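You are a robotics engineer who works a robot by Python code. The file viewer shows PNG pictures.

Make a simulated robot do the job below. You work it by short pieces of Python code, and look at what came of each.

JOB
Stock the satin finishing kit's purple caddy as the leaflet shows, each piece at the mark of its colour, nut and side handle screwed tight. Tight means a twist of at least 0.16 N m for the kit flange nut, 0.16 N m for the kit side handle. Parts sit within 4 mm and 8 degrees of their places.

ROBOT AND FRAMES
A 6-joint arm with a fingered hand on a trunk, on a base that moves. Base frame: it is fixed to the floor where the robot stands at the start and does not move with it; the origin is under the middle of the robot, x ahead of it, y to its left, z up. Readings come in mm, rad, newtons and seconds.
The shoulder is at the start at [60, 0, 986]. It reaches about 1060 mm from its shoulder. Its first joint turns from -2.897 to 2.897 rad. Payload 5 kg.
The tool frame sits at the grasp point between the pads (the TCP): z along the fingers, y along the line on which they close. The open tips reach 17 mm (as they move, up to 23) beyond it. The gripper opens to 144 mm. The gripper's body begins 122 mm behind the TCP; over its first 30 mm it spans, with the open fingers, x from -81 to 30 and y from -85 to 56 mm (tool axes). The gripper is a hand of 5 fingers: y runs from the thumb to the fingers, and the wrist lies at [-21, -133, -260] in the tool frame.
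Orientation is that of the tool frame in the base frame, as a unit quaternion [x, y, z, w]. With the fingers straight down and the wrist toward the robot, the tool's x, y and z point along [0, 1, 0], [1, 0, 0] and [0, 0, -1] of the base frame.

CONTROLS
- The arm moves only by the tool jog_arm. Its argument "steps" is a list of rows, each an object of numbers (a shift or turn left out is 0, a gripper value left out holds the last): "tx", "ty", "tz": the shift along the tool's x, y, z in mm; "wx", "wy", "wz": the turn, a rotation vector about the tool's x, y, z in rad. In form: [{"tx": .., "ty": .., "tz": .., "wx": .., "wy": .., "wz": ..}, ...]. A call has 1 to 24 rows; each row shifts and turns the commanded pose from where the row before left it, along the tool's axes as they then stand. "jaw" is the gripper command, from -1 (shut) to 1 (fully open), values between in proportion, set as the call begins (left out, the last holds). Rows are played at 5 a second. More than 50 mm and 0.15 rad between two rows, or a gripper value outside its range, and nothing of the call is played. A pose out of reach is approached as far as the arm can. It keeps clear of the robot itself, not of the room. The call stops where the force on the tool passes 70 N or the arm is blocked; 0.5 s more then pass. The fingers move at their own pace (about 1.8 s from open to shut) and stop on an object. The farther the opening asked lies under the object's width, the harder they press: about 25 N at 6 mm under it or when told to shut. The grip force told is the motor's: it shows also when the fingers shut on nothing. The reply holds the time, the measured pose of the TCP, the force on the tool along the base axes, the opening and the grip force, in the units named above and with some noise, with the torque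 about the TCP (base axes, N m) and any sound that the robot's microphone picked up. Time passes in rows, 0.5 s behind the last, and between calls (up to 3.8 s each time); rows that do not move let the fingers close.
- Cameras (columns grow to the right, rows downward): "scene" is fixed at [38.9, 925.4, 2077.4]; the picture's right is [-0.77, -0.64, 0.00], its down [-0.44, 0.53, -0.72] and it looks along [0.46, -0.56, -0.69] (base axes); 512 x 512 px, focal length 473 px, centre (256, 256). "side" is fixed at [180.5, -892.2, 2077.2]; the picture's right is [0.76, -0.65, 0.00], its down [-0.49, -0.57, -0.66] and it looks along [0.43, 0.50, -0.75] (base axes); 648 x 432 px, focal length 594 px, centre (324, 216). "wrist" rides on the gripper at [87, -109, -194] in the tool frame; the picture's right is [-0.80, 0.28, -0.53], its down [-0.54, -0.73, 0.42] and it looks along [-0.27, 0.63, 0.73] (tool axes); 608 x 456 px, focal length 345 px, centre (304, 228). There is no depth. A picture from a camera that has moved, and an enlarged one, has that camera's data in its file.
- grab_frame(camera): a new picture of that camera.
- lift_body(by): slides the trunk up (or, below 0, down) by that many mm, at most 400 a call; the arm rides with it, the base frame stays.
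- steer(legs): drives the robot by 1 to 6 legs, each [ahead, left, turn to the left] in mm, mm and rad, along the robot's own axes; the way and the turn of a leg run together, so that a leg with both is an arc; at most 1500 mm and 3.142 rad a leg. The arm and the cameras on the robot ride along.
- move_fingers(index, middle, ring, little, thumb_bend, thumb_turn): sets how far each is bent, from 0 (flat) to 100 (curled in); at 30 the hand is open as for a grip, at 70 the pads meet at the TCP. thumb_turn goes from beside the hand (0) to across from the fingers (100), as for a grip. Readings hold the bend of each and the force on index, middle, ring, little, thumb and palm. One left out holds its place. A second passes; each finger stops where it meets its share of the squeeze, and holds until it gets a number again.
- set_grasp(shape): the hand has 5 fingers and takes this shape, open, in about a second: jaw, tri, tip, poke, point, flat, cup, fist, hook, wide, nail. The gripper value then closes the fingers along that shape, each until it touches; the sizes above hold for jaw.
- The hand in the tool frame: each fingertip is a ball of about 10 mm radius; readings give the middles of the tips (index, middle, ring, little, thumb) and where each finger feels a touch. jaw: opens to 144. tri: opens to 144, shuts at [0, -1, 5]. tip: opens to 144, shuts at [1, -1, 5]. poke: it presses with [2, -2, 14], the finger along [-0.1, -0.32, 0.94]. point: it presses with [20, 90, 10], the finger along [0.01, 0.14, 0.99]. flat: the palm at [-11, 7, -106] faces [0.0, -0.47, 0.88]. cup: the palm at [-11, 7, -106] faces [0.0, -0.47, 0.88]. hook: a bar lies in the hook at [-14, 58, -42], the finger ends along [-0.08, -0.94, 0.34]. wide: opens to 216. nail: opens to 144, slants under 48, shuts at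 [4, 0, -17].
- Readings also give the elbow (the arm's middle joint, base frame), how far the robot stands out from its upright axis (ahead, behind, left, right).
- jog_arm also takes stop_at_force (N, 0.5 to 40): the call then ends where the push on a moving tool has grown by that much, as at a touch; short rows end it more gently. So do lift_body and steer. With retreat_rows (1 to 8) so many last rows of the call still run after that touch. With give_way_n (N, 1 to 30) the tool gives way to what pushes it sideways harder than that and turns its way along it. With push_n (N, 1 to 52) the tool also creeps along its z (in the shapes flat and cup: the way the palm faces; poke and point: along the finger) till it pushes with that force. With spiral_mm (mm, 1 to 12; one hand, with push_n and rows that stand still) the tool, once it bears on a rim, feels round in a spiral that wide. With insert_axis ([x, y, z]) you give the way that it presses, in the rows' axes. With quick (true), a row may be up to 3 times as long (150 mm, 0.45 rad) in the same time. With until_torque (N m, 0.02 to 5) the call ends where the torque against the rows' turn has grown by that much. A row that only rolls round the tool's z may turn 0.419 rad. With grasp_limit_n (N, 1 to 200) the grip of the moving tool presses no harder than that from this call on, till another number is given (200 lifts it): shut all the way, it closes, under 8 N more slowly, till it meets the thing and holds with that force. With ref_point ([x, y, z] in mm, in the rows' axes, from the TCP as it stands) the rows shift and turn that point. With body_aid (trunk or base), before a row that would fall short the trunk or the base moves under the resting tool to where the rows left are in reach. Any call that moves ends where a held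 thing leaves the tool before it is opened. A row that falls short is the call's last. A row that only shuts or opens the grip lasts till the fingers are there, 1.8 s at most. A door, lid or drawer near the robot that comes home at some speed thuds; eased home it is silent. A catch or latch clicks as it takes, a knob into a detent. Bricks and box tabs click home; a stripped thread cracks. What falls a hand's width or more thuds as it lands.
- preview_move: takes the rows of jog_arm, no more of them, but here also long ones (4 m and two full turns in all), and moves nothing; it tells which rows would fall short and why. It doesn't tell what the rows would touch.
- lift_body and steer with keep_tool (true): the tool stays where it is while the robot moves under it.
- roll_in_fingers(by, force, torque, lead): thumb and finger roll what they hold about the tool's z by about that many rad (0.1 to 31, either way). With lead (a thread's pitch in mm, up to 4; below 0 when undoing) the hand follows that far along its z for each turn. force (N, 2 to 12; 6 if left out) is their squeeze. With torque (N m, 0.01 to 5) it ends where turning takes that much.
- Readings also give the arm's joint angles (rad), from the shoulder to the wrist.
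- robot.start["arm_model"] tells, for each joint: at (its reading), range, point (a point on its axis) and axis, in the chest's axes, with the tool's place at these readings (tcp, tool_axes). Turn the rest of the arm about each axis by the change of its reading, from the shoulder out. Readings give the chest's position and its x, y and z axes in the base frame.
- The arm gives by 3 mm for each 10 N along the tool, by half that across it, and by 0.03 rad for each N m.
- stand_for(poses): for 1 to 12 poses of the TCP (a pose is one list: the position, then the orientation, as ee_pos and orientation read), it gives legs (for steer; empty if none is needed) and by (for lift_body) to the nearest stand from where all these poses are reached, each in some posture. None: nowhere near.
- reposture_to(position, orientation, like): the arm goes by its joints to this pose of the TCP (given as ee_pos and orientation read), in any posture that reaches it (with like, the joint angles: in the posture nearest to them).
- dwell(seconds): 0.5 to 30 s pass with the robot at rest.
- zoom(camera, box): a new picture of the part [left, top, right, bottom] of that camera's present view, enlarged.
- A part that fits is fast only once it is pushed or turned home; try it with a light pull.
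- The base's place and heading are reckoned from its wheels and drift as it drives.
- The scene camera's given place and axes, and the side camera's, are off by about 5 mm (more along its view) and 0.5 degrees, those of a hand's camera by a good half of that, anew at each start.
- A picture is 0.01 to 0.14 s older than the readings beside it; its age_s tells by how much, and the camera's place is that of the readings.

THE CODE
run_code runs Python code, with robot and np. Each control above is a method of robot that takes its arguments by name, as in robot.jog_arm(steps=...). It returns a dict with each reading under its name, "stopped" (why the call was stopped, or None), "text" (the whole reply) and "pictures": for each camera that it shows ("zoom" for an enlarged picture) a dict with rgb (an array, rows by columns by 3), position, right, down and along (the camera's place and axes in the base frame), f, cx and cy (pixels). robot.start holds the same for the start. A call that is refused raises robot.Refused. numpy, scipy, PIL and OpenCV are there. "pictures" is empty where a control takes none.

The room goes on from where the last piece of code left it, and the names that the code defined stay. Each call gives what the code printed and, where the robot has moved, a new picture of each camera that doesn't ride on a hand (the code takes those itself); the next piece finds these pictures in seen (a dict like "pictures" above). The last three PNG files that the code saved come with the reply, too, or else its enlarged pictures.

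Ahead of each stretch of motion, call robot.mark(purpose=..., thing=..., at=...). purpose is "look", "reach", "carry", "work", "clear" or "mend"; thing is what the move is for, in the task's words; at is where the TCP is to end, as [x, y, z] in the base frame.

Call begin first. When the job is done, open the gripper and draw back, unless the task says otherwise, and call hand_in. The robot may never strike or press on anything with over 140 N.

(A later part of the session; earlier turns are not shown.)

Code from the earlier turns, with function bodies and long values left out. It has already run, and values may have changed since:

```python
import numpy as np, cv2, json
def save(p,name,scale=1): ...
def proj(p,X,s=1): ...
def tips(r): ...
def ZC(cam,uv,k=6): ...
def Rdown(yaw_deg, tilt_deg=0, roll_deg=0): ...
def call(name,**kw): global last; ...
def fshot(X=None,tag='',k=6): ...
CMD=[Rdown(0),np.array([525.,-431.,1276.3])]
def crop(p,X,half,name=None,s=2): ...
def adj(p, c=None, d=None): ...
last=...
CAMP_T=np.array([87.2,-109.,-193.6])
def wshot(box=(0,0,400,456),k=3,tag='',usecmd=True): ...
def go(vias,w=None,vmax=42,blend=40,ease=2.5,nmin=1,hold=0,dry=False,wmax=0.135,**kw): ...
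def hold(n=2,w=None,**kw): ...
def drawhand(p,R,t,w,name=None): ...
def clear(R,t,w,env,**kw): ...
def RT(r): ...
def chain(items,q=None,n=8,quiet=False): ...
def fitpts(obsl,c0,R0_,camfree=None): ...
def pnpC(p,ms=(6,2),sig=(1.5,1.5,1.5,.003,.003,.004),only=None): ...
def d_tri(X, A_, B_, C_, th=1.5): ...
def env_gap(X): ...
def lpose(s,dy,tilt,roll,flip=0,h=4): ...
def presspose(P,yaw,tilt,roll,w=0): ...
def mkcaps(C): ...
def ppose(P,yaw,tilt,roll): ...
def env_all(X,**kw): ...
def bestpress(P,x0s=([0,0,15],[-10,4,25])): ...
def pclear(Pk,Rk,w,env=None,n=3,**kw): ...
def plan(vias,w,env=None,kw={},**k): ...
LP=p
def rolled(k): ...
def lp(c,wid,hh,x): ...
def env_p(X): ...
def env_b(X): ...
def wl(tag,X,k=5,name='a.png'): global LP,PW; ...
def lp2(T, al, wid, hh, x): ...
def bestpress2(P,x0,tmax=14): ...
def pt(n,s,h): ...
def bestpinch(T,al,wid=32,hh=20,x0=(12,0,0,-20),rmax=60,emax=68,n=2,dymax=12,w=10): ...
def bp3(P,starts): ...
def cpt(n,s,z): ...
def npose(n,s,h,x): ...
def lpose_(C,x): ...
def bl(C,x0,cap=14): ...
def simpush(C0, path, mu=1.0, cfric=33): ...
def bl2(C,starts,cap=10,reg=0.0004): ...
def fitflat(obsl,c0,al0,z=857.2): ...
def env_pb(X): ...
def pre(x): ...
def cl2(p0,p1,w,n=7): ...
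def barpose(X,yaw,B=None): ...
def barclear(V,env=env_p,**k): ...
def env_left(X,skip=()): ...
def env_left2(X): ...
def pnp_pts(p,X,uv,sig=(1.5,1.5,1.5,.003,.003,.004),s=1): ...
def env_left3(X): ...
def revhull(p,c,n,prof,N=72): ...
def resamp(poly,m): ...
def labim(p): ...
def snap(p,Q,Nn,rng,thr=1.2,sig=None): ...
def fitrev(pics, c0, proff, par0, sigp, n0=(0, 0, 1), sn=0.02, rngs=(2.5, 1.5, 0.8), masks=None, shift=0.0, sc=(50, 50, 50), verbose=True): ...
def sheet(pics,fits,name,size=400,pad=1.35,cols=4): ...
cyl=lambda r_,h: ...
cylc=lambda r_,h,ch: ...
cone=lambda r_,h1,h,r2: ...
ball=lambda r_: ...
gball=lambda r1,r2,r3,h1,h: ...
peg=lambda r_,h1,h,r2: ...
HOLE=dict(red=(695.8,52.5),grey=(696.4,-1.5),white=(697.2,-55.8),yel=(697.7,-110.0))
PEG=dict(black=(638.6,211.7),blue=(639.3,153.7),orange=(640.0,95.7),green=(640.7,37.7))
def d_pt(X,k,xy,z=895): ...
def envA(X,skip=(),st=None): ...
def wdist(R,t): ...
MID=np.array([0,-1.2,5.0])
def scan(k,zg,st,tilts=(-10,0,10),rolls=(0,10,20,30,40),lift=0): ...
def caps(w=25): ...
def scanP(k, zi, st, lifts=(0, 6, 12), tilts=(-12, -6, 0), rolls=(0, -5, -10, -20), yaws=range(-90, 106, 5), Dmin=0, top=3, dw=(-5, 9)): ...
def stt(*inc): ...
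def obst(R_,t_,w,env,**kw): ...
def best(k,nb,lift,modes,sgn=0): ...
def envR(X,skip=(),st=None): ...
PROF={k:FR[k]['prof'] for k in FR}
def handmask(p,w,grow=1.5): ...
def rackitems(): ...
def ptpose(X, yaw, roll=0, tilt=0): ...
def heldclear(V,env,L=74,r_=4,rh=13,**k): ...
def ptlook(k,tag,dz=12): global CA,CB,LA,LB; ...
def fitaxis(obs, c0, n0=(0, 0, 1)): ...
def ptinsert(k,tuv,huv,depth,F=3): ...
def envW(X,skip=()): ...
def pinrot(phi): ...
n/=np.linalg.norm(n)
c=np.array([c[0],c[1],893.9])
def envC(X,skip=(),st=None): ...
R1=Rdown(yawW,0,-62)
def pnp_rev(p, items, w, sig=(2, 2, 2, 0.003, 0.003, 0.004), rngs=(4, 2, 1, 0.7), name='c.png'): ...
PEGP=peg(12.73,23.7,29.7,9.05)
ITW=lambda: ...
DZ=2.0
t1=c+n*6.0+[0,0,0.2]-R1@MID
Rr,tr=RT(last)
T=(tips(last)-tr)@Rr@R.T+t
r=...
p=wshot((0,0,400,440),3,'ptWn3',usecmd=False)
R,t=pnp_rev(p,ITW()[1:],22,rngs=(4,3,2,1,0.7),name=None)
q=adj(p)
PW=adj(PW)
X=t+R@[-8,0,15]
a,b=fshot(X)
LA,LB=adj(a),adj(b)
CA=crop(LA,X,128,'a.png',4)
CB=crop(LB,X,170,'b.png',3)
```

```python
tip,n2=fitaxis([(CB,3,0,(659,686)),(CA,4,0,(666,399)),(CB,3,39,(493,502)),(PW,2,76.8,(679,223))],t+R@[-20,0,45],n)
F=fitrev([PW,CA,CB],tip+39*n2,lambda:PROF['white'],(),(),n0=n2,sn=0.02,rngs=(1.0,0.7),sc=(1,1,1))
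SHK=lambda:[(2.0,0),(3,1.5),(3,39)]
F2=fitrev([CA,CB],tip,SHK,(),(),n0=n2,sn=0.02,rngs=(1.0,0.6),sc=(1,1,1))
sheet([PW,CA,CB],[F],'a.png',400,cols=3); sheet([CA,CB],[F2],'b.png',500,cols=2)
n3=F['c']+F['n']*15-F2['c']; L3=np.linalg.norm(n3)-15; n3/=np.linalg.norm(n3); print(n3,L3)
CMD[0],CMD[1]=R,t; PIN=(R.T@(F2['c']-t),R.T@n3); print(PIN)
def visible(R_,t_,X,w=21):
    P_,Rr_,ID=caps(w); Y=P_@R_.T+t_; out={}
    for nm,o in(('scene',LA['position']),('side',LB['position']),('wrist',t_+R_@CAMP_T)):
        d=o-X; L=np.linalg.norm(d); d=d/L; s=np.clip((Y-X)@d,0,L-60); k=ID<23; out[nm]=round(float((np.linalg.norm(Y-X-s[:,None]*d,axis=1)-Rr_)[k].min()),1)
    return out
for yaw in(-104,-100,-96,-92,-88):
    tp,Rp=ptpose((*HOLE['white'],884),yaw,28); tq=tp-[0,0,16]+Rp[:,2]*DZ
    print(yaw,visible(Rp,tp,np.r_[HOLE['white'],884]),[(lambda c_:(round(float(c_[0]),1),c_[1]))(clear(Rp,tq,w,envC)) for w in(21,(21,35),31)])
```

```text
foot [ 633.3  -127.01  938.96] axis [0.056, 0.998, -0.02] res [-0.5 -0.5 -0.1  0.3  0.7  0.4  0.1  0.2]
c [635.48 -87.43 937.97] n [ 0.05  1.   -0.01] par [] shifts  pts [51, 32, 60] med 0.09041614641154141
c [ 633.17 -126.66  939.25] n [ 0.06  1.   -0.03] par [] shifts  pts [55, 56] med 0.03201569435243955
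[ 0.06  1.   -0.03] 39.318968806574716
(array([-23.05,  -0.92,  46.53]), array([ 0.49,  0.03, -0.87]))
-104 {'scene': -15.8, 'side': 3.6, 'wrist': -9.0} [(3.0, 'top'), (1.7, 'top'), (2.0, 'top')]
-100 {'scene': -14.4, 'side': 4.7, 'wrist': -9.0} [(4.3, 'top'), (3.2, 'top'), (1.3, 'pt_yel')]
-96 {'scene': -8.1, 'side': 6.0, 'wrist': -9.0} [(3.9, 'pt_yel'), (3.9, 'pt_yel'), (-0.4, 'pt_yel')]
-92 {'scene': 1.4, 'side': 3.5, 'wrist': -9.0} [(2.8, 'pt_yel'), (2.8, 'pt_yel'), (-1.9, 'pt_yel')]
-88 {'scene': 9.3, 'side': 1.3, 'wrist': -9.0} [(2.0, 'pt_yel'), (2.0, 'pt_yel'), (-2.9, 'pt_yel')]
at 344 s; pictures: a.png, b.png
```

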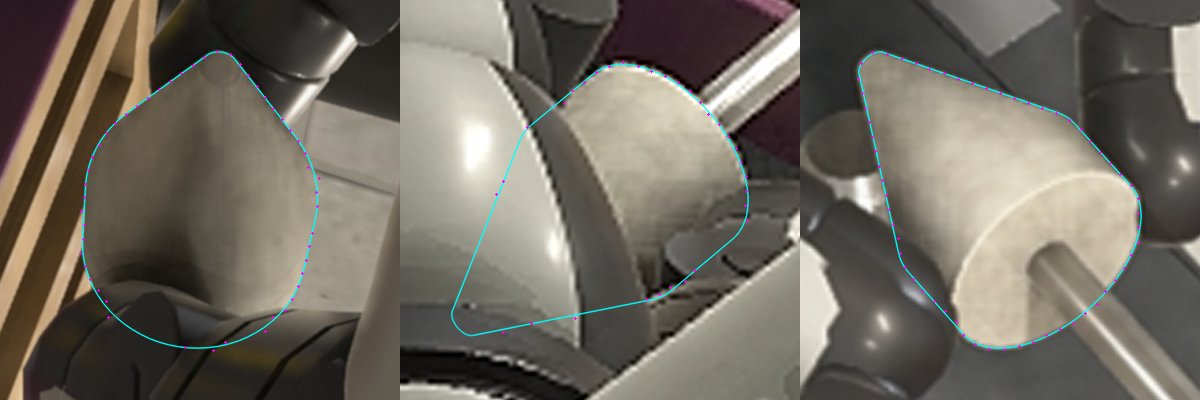

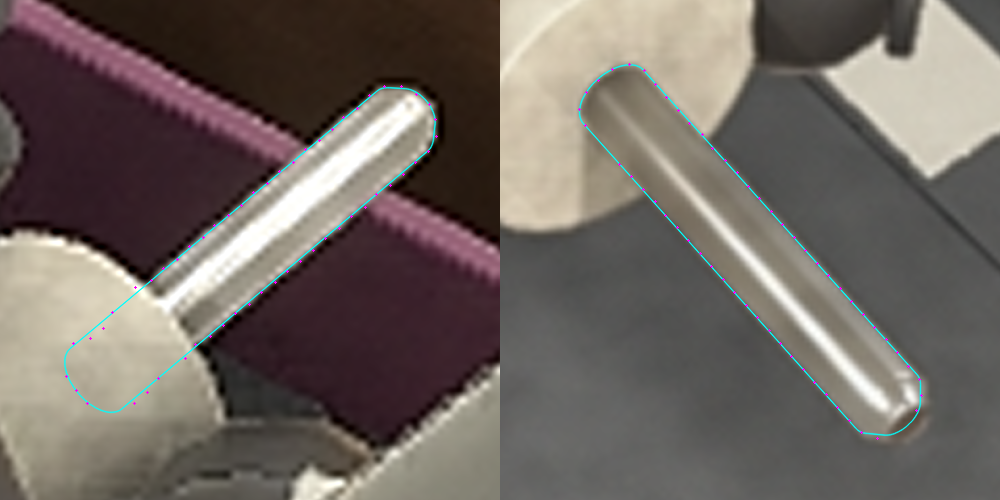

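```python
tp,Rp=ptpose((*HOLE['white'],885),-91,28)
V=[((655,-78,985),Rdown(-22,0,-42)),((688,-62,998),Rdown(-58,0,-8)),(tp+[0,2,45],Rdown(-86,0,22)),(tp+[0,0,22],Rp),(tp,Rp)]
c1=plan(V,21,envA,blend=15,vmax=30); c2=heldclear(V,envA,L=77,blend=15,vmax=30); chain(V)
if c1>2 and c2>3:
    robot.mark(purpose='carry',thing='white mounted point',at=[float(v) for v in tp-[0,0,18]])
    r=go(V,blend=15,vmax=30)
    R,t=ptlook('white','ptWo')
```

```text
clear [33, 32, 32, 35, 42, 47, 48, 50, 52, 53, 55, 56, 54, 52, 49, 47, 44, 32, 18, 12] min 12.4 pt_yel idx0
held [22, 26, 36, 48, 52, 55, 55, 53, 50, 47, 46, 45, 43, 42, 42, 43, 37, 24, 14, 4] min 13.6
[655 -78 985] [-0.4   0.13  2.1  -1.46  1.37  0.73] err 0.0 0.0 minbend 1.36
[688 -62 998] [-0.24  0.09  1.96 -1.11  1.31  1.19] err 0.0 0.0 minbend 1.31
[694. -53. 982.] [-0.31 -0.    2.19 -1.22  1.16  2.15] err 0.0 0.0 minbend 1.16
[694. -55. 959.] [-0.36  0.04  2.26 -1.36  1.15  2.49] err 0.0 0.0 minbend 1.15
[694. -55. 937.] [-0.36  0.09  2.28 -1.39  1.11  2.56] err 0.0 0.0 minbend 1.11
t 347.9 | ee_pos [691.7, -56.0, 937.9] | force [0.2, 0.4, 0.4] | moment [0.05, 0.03, 0.03] | grip_width 21.8 | finger_force 9.8 | finger forces [9.3, 0.1, 0.0, 0.1, 9.5, 0.0] | yaw -90.7 tilt 29.6
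    touch: [[0.1, 13.5, 4.5], -, -, -, [-0.2, -13.1, 3.3]]
    meas-cmd [-2.86 -2.84  1.04] [ 0.15 -0.19  0.3 ]
marks {'sf00': 0.1, 'sf01': 0.1, 'sf02': 0.1, 'sf03': 0.0, 'sf04': 0.1, 'sf05': 0.0, 'sf06': 0.1, 'sf11': 0.1, 'sf12': 0.1, 'sf13': 0.2, 'sf14': 0.0, 'sf15': 0.1, 'sf16': 0.1, 'sf22': 0.0, 'sf23': 0.1, 'sf24': 0.1, 'h_grey': 0.2, 'ttag5': 0.2, 'rk_blR': 0.3, 'rk_taL': 0.1, 'rk_taR': 0.2, 'rk_roL': 0.3, 'rk_roR': 0.4, 'rk_yeL': 0.4, 'rb_reL': 0.1, 'rb_reR': 0.1, 'rb_blL': 0.2, 'rb_blR': 0.1, 'rb_taL': 0.1, 'rb_taR': 0.2, 'rb_roL': 0.1, 'rb_yeL': 0.1, 'rb_grL': 0.2, 'rb_outR': 0.4, 'nh2': 0.2, 'pr_FL': 0.2, 'pr_BL': 0.1, 'pr_FR': 0.3, 'sg00': 0.2, 'sg10': 0.1, 'sg20': 0.1, 'sg01': 0.0, 'sg11': 0.0, 'sg21': 0.0, 'sg02': 0.0, 'sg12': 0.1, 'sg22': 0.1} d [ 0.11 -0.37  0.72] [ 0.02 -0.02 -0.11]
true-cmd [-2.17 -2.63  2.26] [ 0.12 -0.15  0.27]
foot [695.16 -58.3  887.27] axis [-0. -0.  1.]
CA foot [543. 551.] +25 [559. 370.] hole [507. 601.]
CB foot [507. 559.] +25 [489. 411.] hole [513. 573.]
PW foot [645. 468.] +25 [665. 295.] hole [601. 532.]
at 348 s; pictures: scene, side, c.png, a.png, b.png
```

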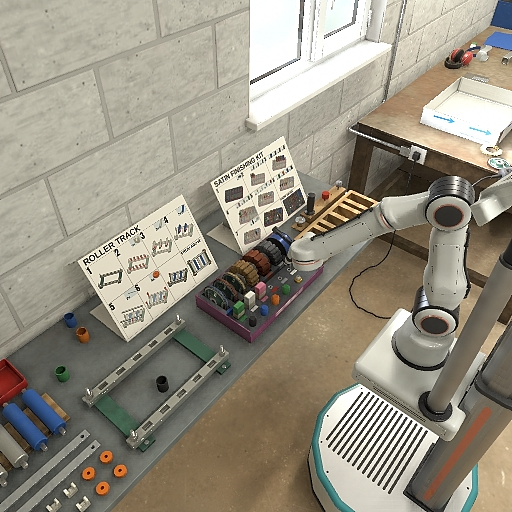

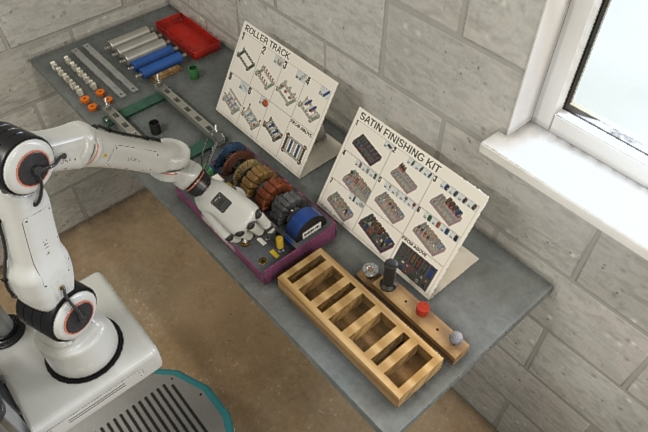

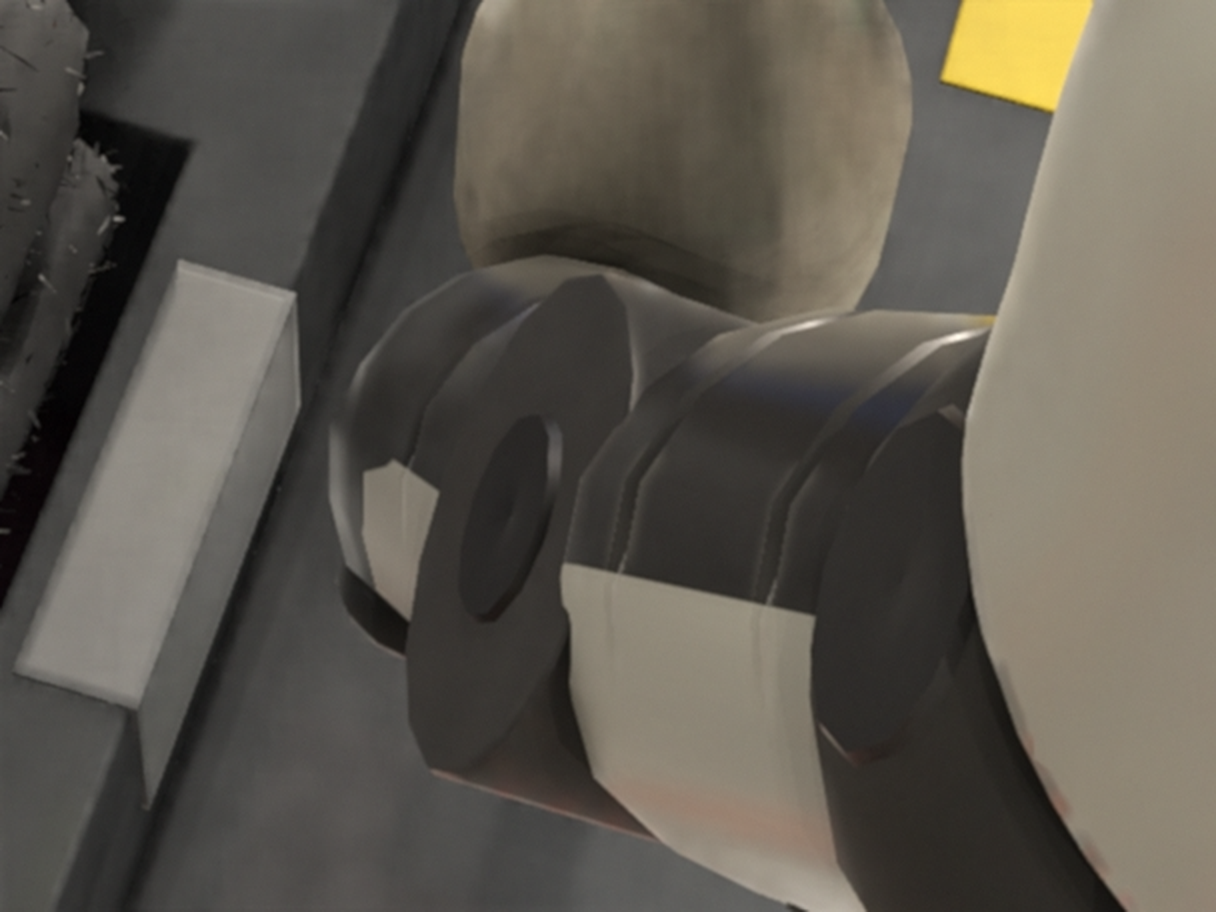

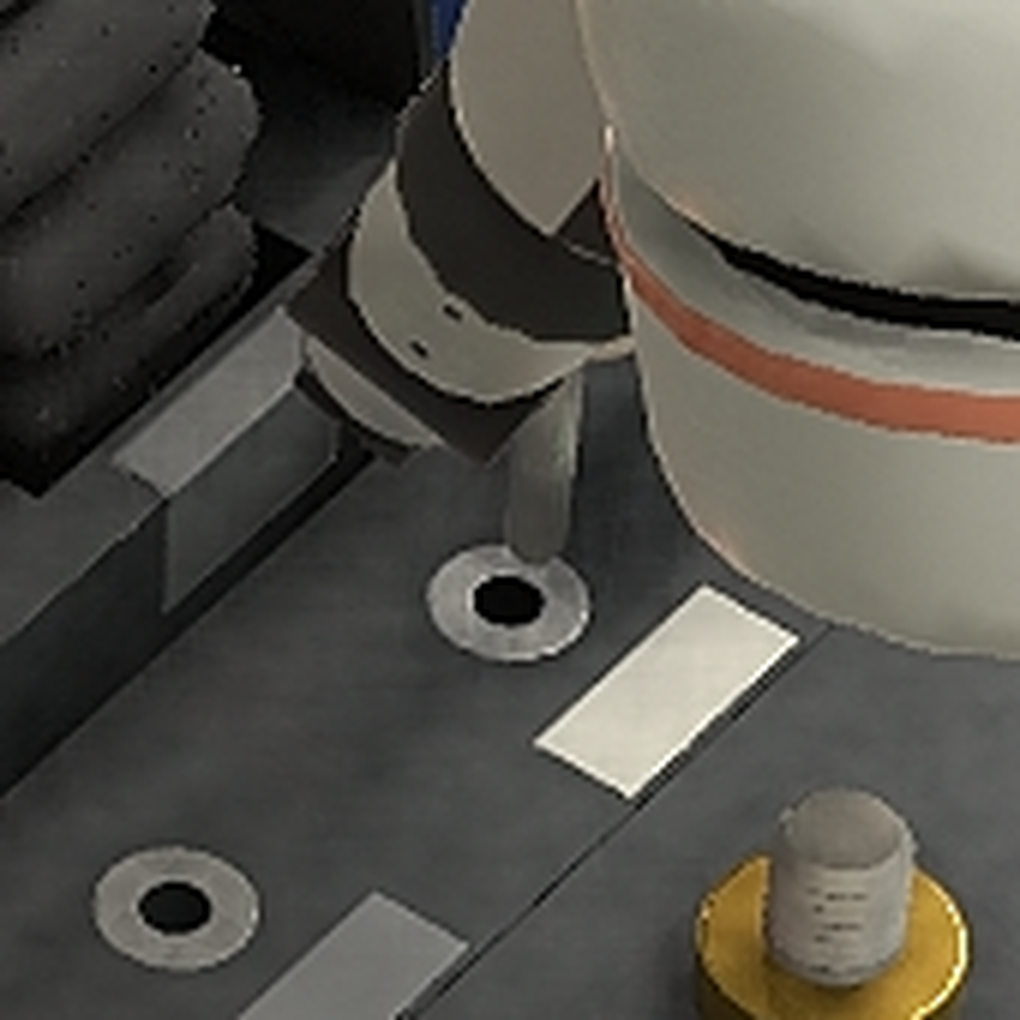

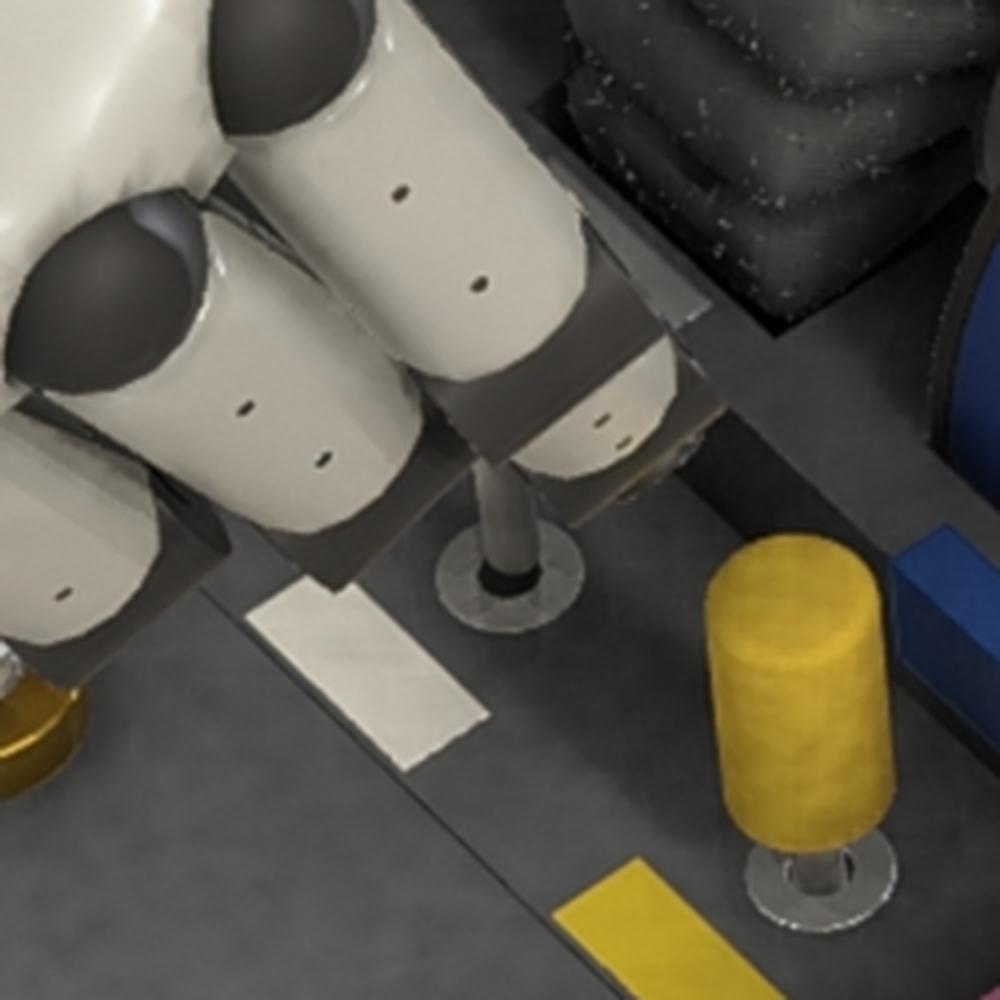

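```python
R2,t2=ptinsert('white',[None,(536,545),(512,553)],[None,(508,601),(510,574)],15)
```

```text
tip [695.97 -58.33 887.58] [0.1 0.1]
hole [696.98 -55.84 880.94] [0.16 0.16]
[ 1.01  2.49 -6.64]
t 348.6 | ee_pos [693.8, -53.2, 933.3] | force [0.5, -0.5, -0.1] | moment [-0.03, 0.02, 0.02] | grip_width 21.8 | finger_force 10.3 | finger forces [9.4, 0.1, 0.1, 0.1, 9.4, 0.0] | yaw -90.7 tilt 29.6
    touch: [[-0.7, 13.6, 5.0], -, -, -, [0.1, -13.4, 4.2]]
    meas-cmd [-1.78 -2.52  1.08] [ 0.15 -0.19  0.3 ]
marks {'sf00': 0.1, 'sf01': 0.1, 'sf02': 0.1, 'sf03': 0.0, 'sf04': 0.1, 'sf05': 0.0, 'sf06': 0.1, 'sf11': 0.1, 'sf12': 0.1, 'sf13': 0.2, 'sf14': 0.0, 'sf15': 0.1, 'sf16': 0.1, 'sf22': 0.0, 'sf23': 0.1, 'sf24': 0.1, 'h_grey': 0.2, 'ttag5': 0.2, 'rk_blR': 0.3, 'rk_taL': 0.2, 'rk_taR': 0.3, 'rk_roL': 0.2, 'rb_reL': 0.1, 'rb_reR': 0.0, 'rb_blL': 0.2, 'rb_blR': 0.1, 'rb_taL': 0.1, 'rb_taR': 0.2, 'rb_roL': 0.1, 'rb_yeL': 0.2, 'rb_grL': 0.2, 'rb_outR': 0.3, 'nh2': 0.2, 'pr_FL': 0.2, 'pr_BL': 0.1, 'pr_FR': 0.2, 'sg00': 0.2, 'sg10': 0.1, 'sg20': 0.1, 'sg01': 0.0, 'sg11': 0.0, 'sg21': 0.0, 'sg02': 0.0, 'sg12': 0.0, 'sg22': 0.1} d [-0.38 -1.27  0.52] [ 0.09  0.07 -0.1 ]
true-cmd [-1.31 -3.29  1.67] [ 0.16 -0.04  0.22]
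tip rel hole [ 0.77 -0.64  1.4 ]
t 350.5 | ee_pos [692.1, -51.8, 917.5] | force [0.5, -0.1, -0.2] | moment [-0.01, 0.0, 0.0] | grip_width 21.7 | finger_force 10.0 | finger forces [9.0, 0.0, 0.1, 0.0, 9.0, 0.0] | yaw -90.7 tilt 29.6
    touch: [[0.4, 13.6, 5.4], -, -, -, [0.0, -13.4, 4.3]]
    meas-cmd [-2.71 -1.76  1.68] [ 0.15 -0.19  0.3 ]
None
marks {'sf01': 0.1, 'sf02': 0.1, 'sf03': 0.0, 'sf04': 0.1, 'sf05': 0.0, 'sf06': 0.1, 'sf11': 0.1, 'sf12': 0.1, 'sf13': 0.2, 'sf14': 0.0, 'sf15': 0.1, 'sf16': 0.1, 'sf22': 0.1, 'sf23': 0.1, 'h_grey': 0.1, 'tag_grey': 0.2, 'ttag5': 0.2, 'rk_blL': 0.4, 'rk_blR': 0.3, 'rk_taL': 0.1, 'rb_reL': 0.1, 'rb_reR': 0.1, 'rb_blL': 0.2, 'rb_blR': 0.2, 'rb_taL': 0.1, 'rb_taR': 0.2, 'rb_roL': 0.1, 'rb_yeL': 0.1, 'rb_grL': 0.2, 'rb_outR': 0.4, 'nh2': 0.3, 'pr_FL': 0.2, 'pr_BL': 0.1, 'pr_FR': 0.2, 'sg00': 0.3, 'sg10': 0.1, 'sg20': 0.1, 'sg01': 0.0, 'sg11': 0.0, 'sg21': 0.0, 'sg02': 0.0, 'sg12': 0.1, 'sg22': 0.1} d [ 0.26 -1.12  0.63] [ 0.08  0.04 -0.04]
true-cmd [-2.   -2.46  1.17] [ 0.14 -0.1   0.27]
tip now [696.34 -55.01 865.44]
at 351 s; pictures: scene, side, c.png, a.png, b.png
```

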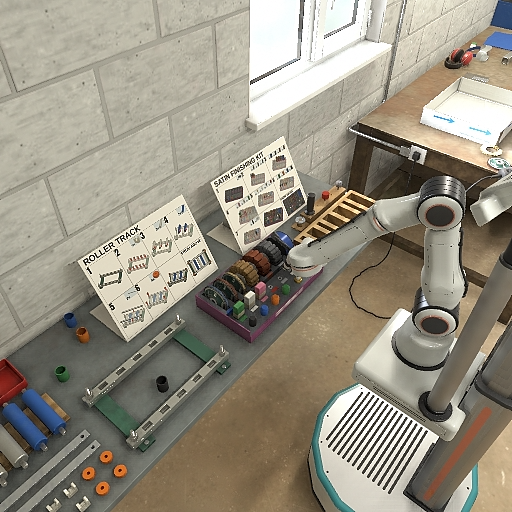

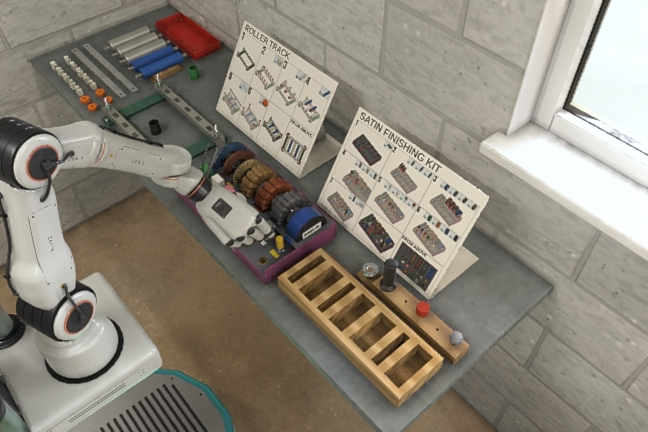

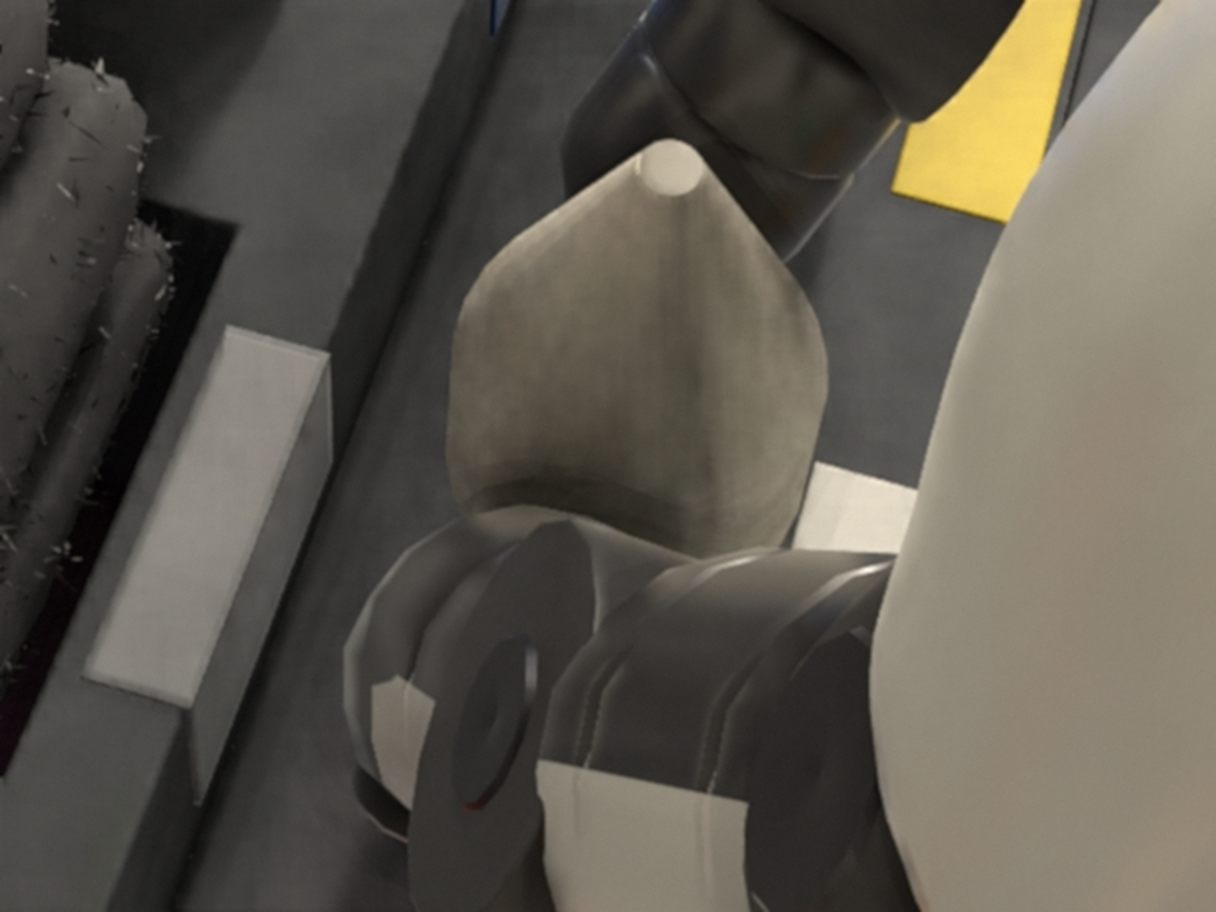

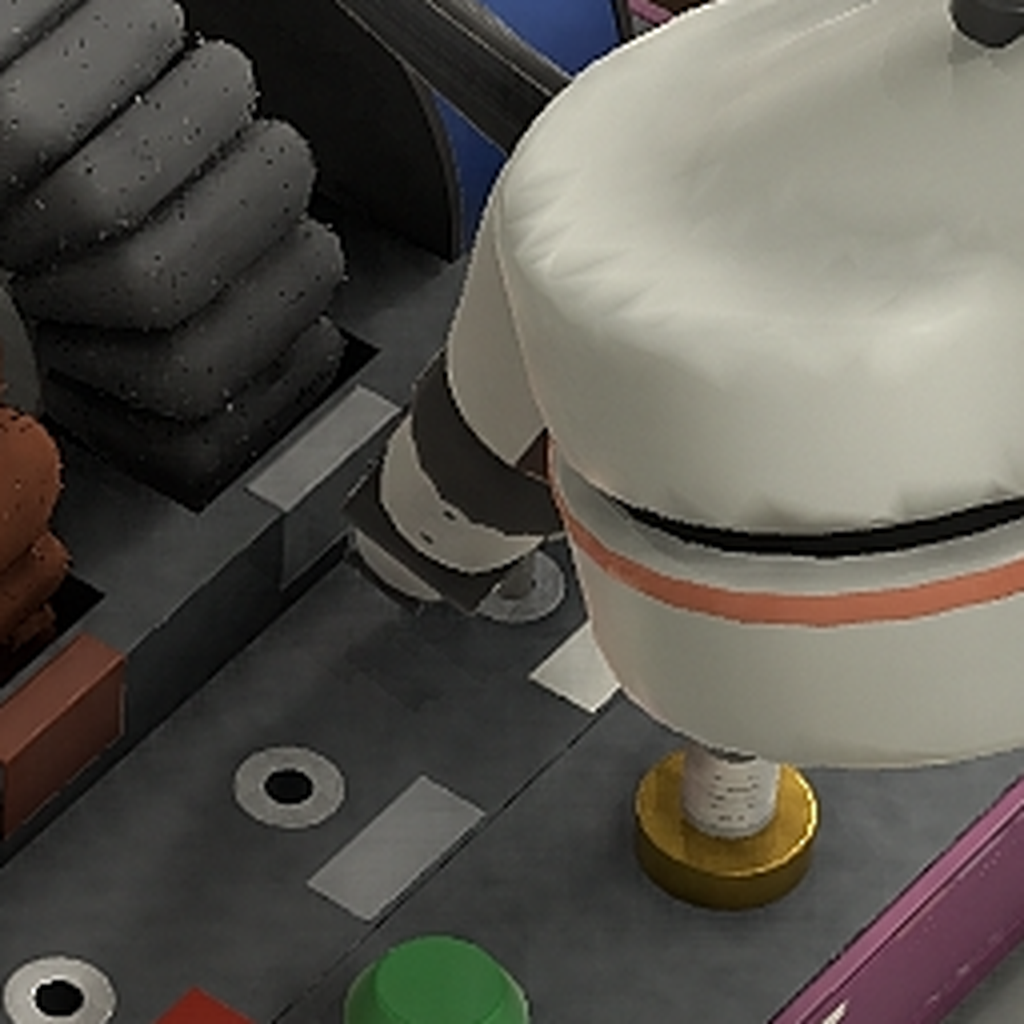

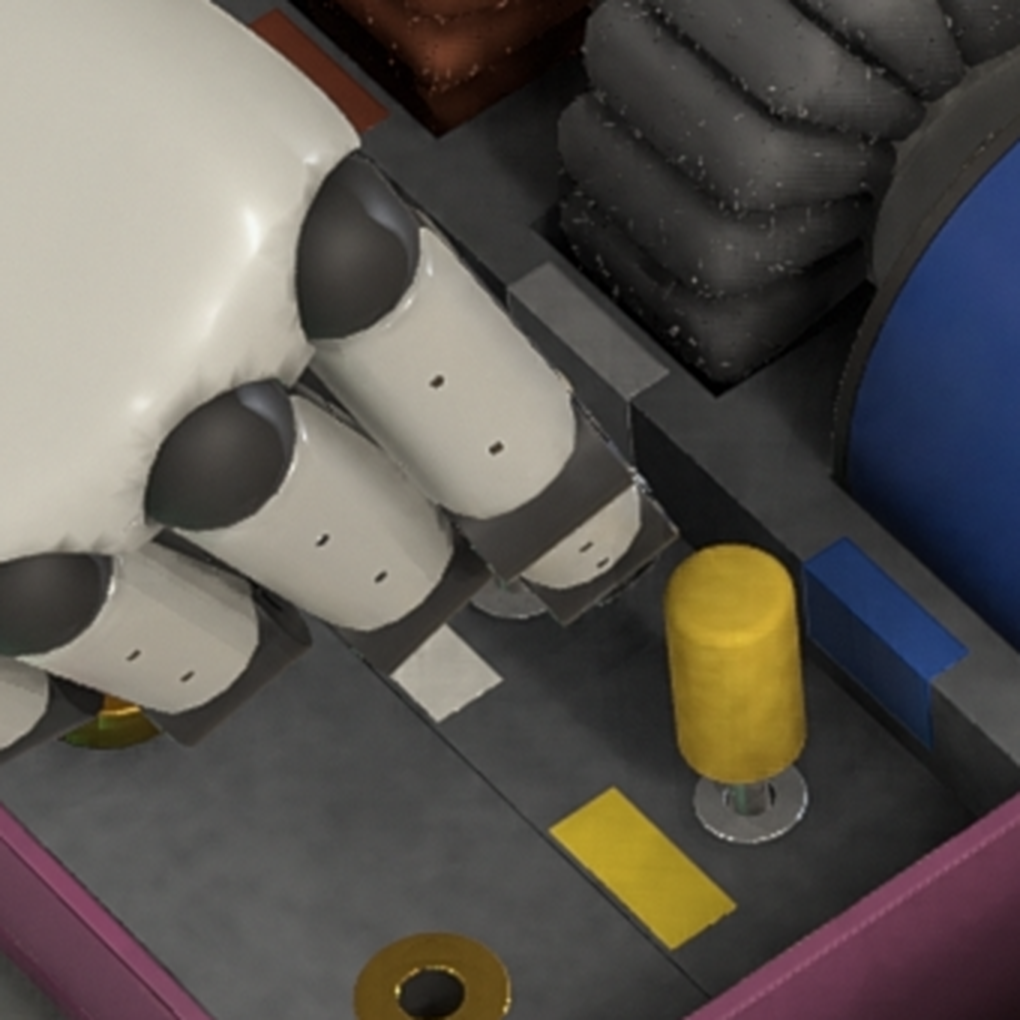

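```python
CMD[0],CMD[1]=R2,t2
robot.mark(purpose='clear',thing='white mounted point',at=[float(v) for v in CMD[1]+[0,3,45]])
b0=last['bend']; print(b0,last['fingertips'])
r=call('move_fingers',thumb_bend=b0[4]-5); print(r['bend'],r['fingertips'])
R,t=wl('ptWp',np.r_[HOLE['white'],905],5,'c.png')
F=fitrev([PW],np.r_[HOLE['white'],895],lambda:PROF['white'],(),(),sn=0.02,rngs=(3,2,1,0.7),sc=(0.5,0.5,8),masks=None); sheet([PW],[F],'a.png',500,cols=1)
```

```text
[64.0, 100.0, 100.0, 100.0, 64.0, 100.0] [[0.1, 20.0, 5.4], [-12.4, -2.6, -83.9], [-34.7, -7.3, -93.1], [-51.4, -8.2, -99.8], [0.0, -21.8, 3.5]]
t 351.5 | ee_pos [692.1, -51.8, 917.8] | force [0.0, 0.2, 0.3] | moment [0.0, 0.0, 0.01] | grip_width 36.6 | finger_force 0.4 | finger forces [0.2, 0.1, 0.0, 0.0, 0.0, 0.0] | yaw -90.7 tilt 29.6
    mean force: [0.08, -0.16, 0.0]
[63.0, 100.0, 100.0, 100.0, 60.0, 100.0] [[1.0, 20.3, 5.9], [-12.4, -2.6, -83.9], [-34.7, -7.3, -93.1], [-50.9, -8.3, -100.2], [-0.2, -30.2, 3.9]]
marks {'sf01': 0.1, 'sf02': 0.1, 'sf03': 0.0, 'sf04': 0.1, 'sf05': 0.0, 'sf06': 0.1, 'sf11': 0.1, 'sf12': 0.1, 'sf13': 0.3, 'sf14': 0.0, 'sf15': 0.1, 'sf16': 0.1, 'sf22': 0.1, 'sf23': 0.1, 'h_grey': 0.2, 'ttag5': 0.1, 'rk_blL': 0.4, 'rk_blR': 0.3, 'rk_taL': 0.1, 'rb_reL': 0.1, 'rb_reR': 0.1, 'rb_blL': 0.2, 'rb_blR': 0.2, 'rb_taL': 0.1, 'rb_taR': 0.2, 'rb_roL': 0.2, 'rb_yeL': 0.2, 'rb_grL': 0.2, 'rb_outR': 0.4, 'nh2': 0.3, 'pr_FL': 0.2, 'pr_BL': 0.1, 'pr_FR': 0.3, 'sg00': 0.3, 'sg10': 0.1, 'sg20': 0.1, 'sg01': 0.0, 'sg11': 0.0, 'sg21': 0.0, 'sg02': 0.0, 'sg12': 0.1, 'sg22': 0.1} d [ 0.3  -1.16  0.58] [ 0.09  0.06 -0.04]
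true-cmd [ 0.03 -0.    0.18] [0.01 0.02 0.  ]
c [694.95 -53.55 900.47] n [-0.06  0.06  1.  ] par [] shifts  pts [60] med 0.036408831119969086
at 352 s; pictures: scene, side, c.png, a.png
```

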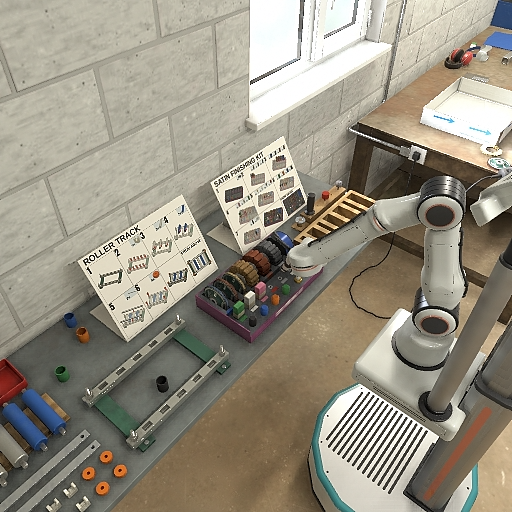

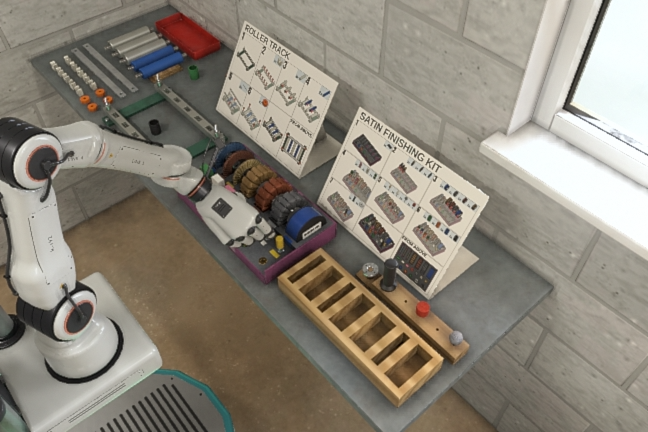

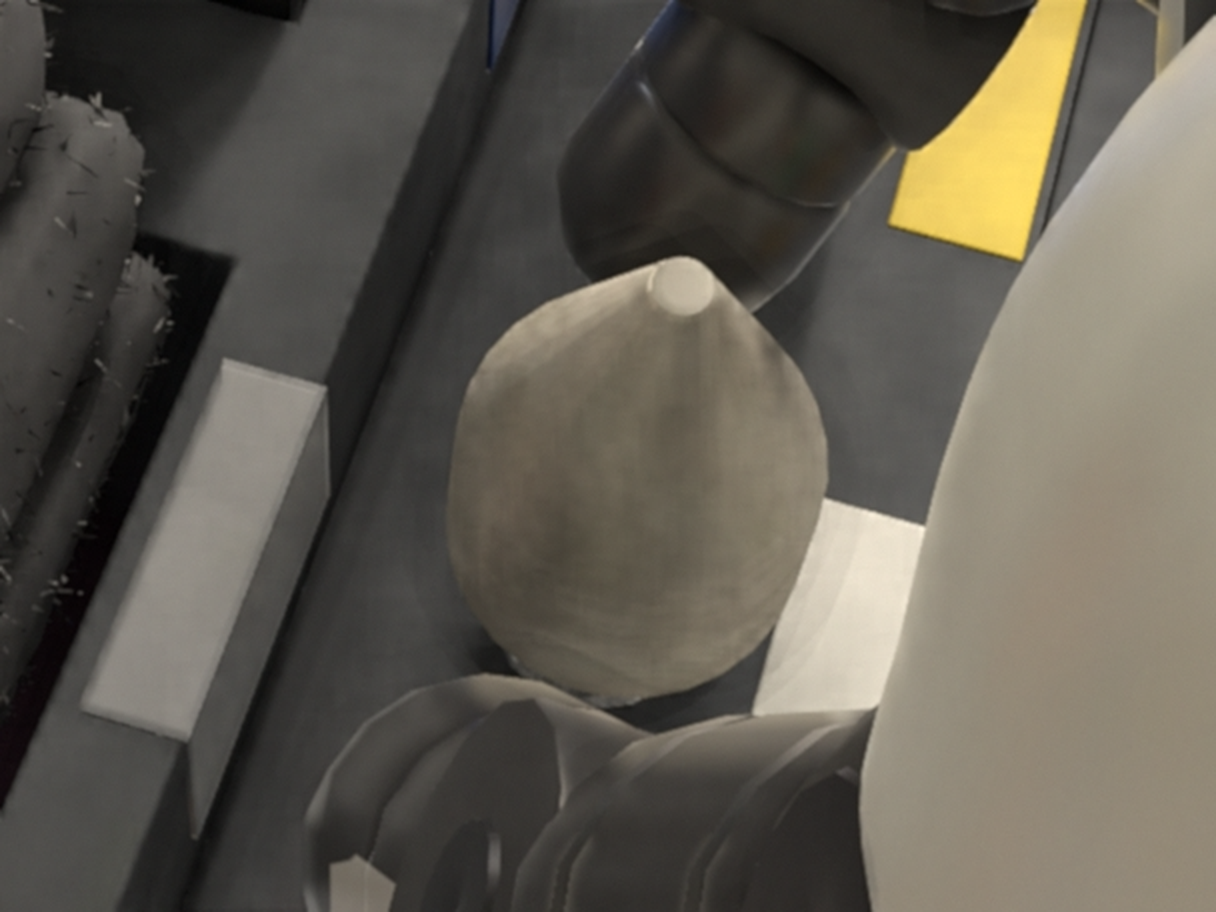

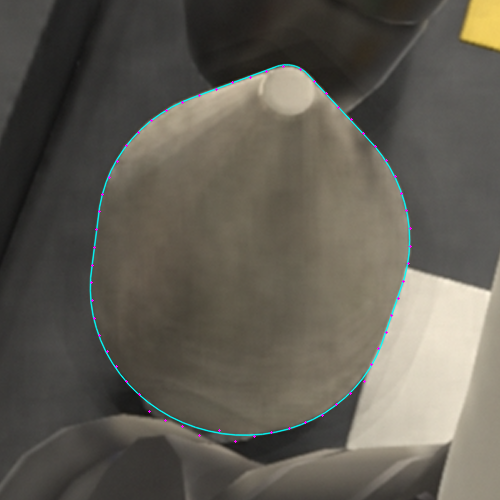

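```python
c0=CMD[1].copy()
r=go([(c0+[0,-1.8,0.5],None),(c0+[0,-1.8,8],None),(c0+[0,0,42],None)],vmax=7,blend=0.8,ease=1.5)
R,t=wl('ptWq',np.r_[HOLE['white'],905],5,'c.png')
X=np.r_[HOLE['white'],900]; a,b=fshot(X); LA,LB=adj(a),adj(b)
F=fitrev([PW],np.r_[HOLE['white'],895],lambda:PROF['white'],(),(),sn=0.02,rngs=(3,2,1,0.7),sc=(0.5,0.5,8),masks=None); sheet([PW],[F],'c.png',500,cols=1,pad=2); crop(LA,X,128,'a.png',4); crop(LB,X,170,'b.png',3);
```

```text
t 353.5 | ee_pos [692.7, -51.9, 960.3] | force [-0.6, -0.7, -0.7] | moment [0.03, 0.01, 0.0] | grip_width 36.3 | finger_force 0.1 | finger forces [0.0, 0.0, 0.0, 0.1, 0.0, 0.1] | yaw -90.7 tilt 29.6
    meas-cmd [-0.11  0.59  1.31] [ 0.   -0.08  0.03]
marks {'sf00': 0.1, 'sf01': 0.1, 'sf02': 0.1, 'sf03': 0.0, 'sf04': 0.1, 'sf05': 0.0, 'sf06': 0.1, 'sf11': 0.1, 'sf12': 0.1, 'sf13': 0.2, 'sf14': 0.0, 'sf15': 0.0, 'sf16': 0.1, 'sf22': 0.0, 'sf23': 0.1, 'sf24': 0.1, 'sf25': 0.0, 'sf26': 0.1, 'h_grey': 0.2, 'ttag5': 0.1, 'rk_taL': 0.2, 'rk_taR': 0.2, 'rk_roL': 0.3, 'rk_roR': 0.4, 'rk_yeL': 0.4, 'rk_yeR': 0.0, 'rk_grL': 0.2, 'rb_reL': 0.1, 'rb_reR': 0.1, 'rb_blL': 0.2, 'rb_blR': 0.1, 'rb_taL': 0.1, 'rb_taR': 0.2, 'rb_roL': 0.1, 'rb_yeL': 0.3, 'rb_grL': 0.1, 'rb_outR': 0.3, 'nh0': 1.1, 'nh2': 0.1, 'pr_FL': 0.2, 'pr_BL': 0.1, 'pr_FR': 0.3, 'sg00': 0.2, 'sg10': 0.1, 'sg20': 0.1, 'sg01': 0.0, 'sg11': 0.0, 'sg21': 0.0, 'sg02': 0.0, 'sg12': 0.1, 'sg22': 0.1} d [-0.36 -1.02  0.05] [ 0.12  0.05 -0.07]
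true-cmd [ 0.   -0.56  0.81] [ 0.02  0.06 -0.03]
c [696.45 -53.06 898.67] n [0.1  0.09 0.99] par [] shifts  pts [41] med 0.0833760137513123
at 354 s; pictures: scene, side, c.png, a.png, b.png
```

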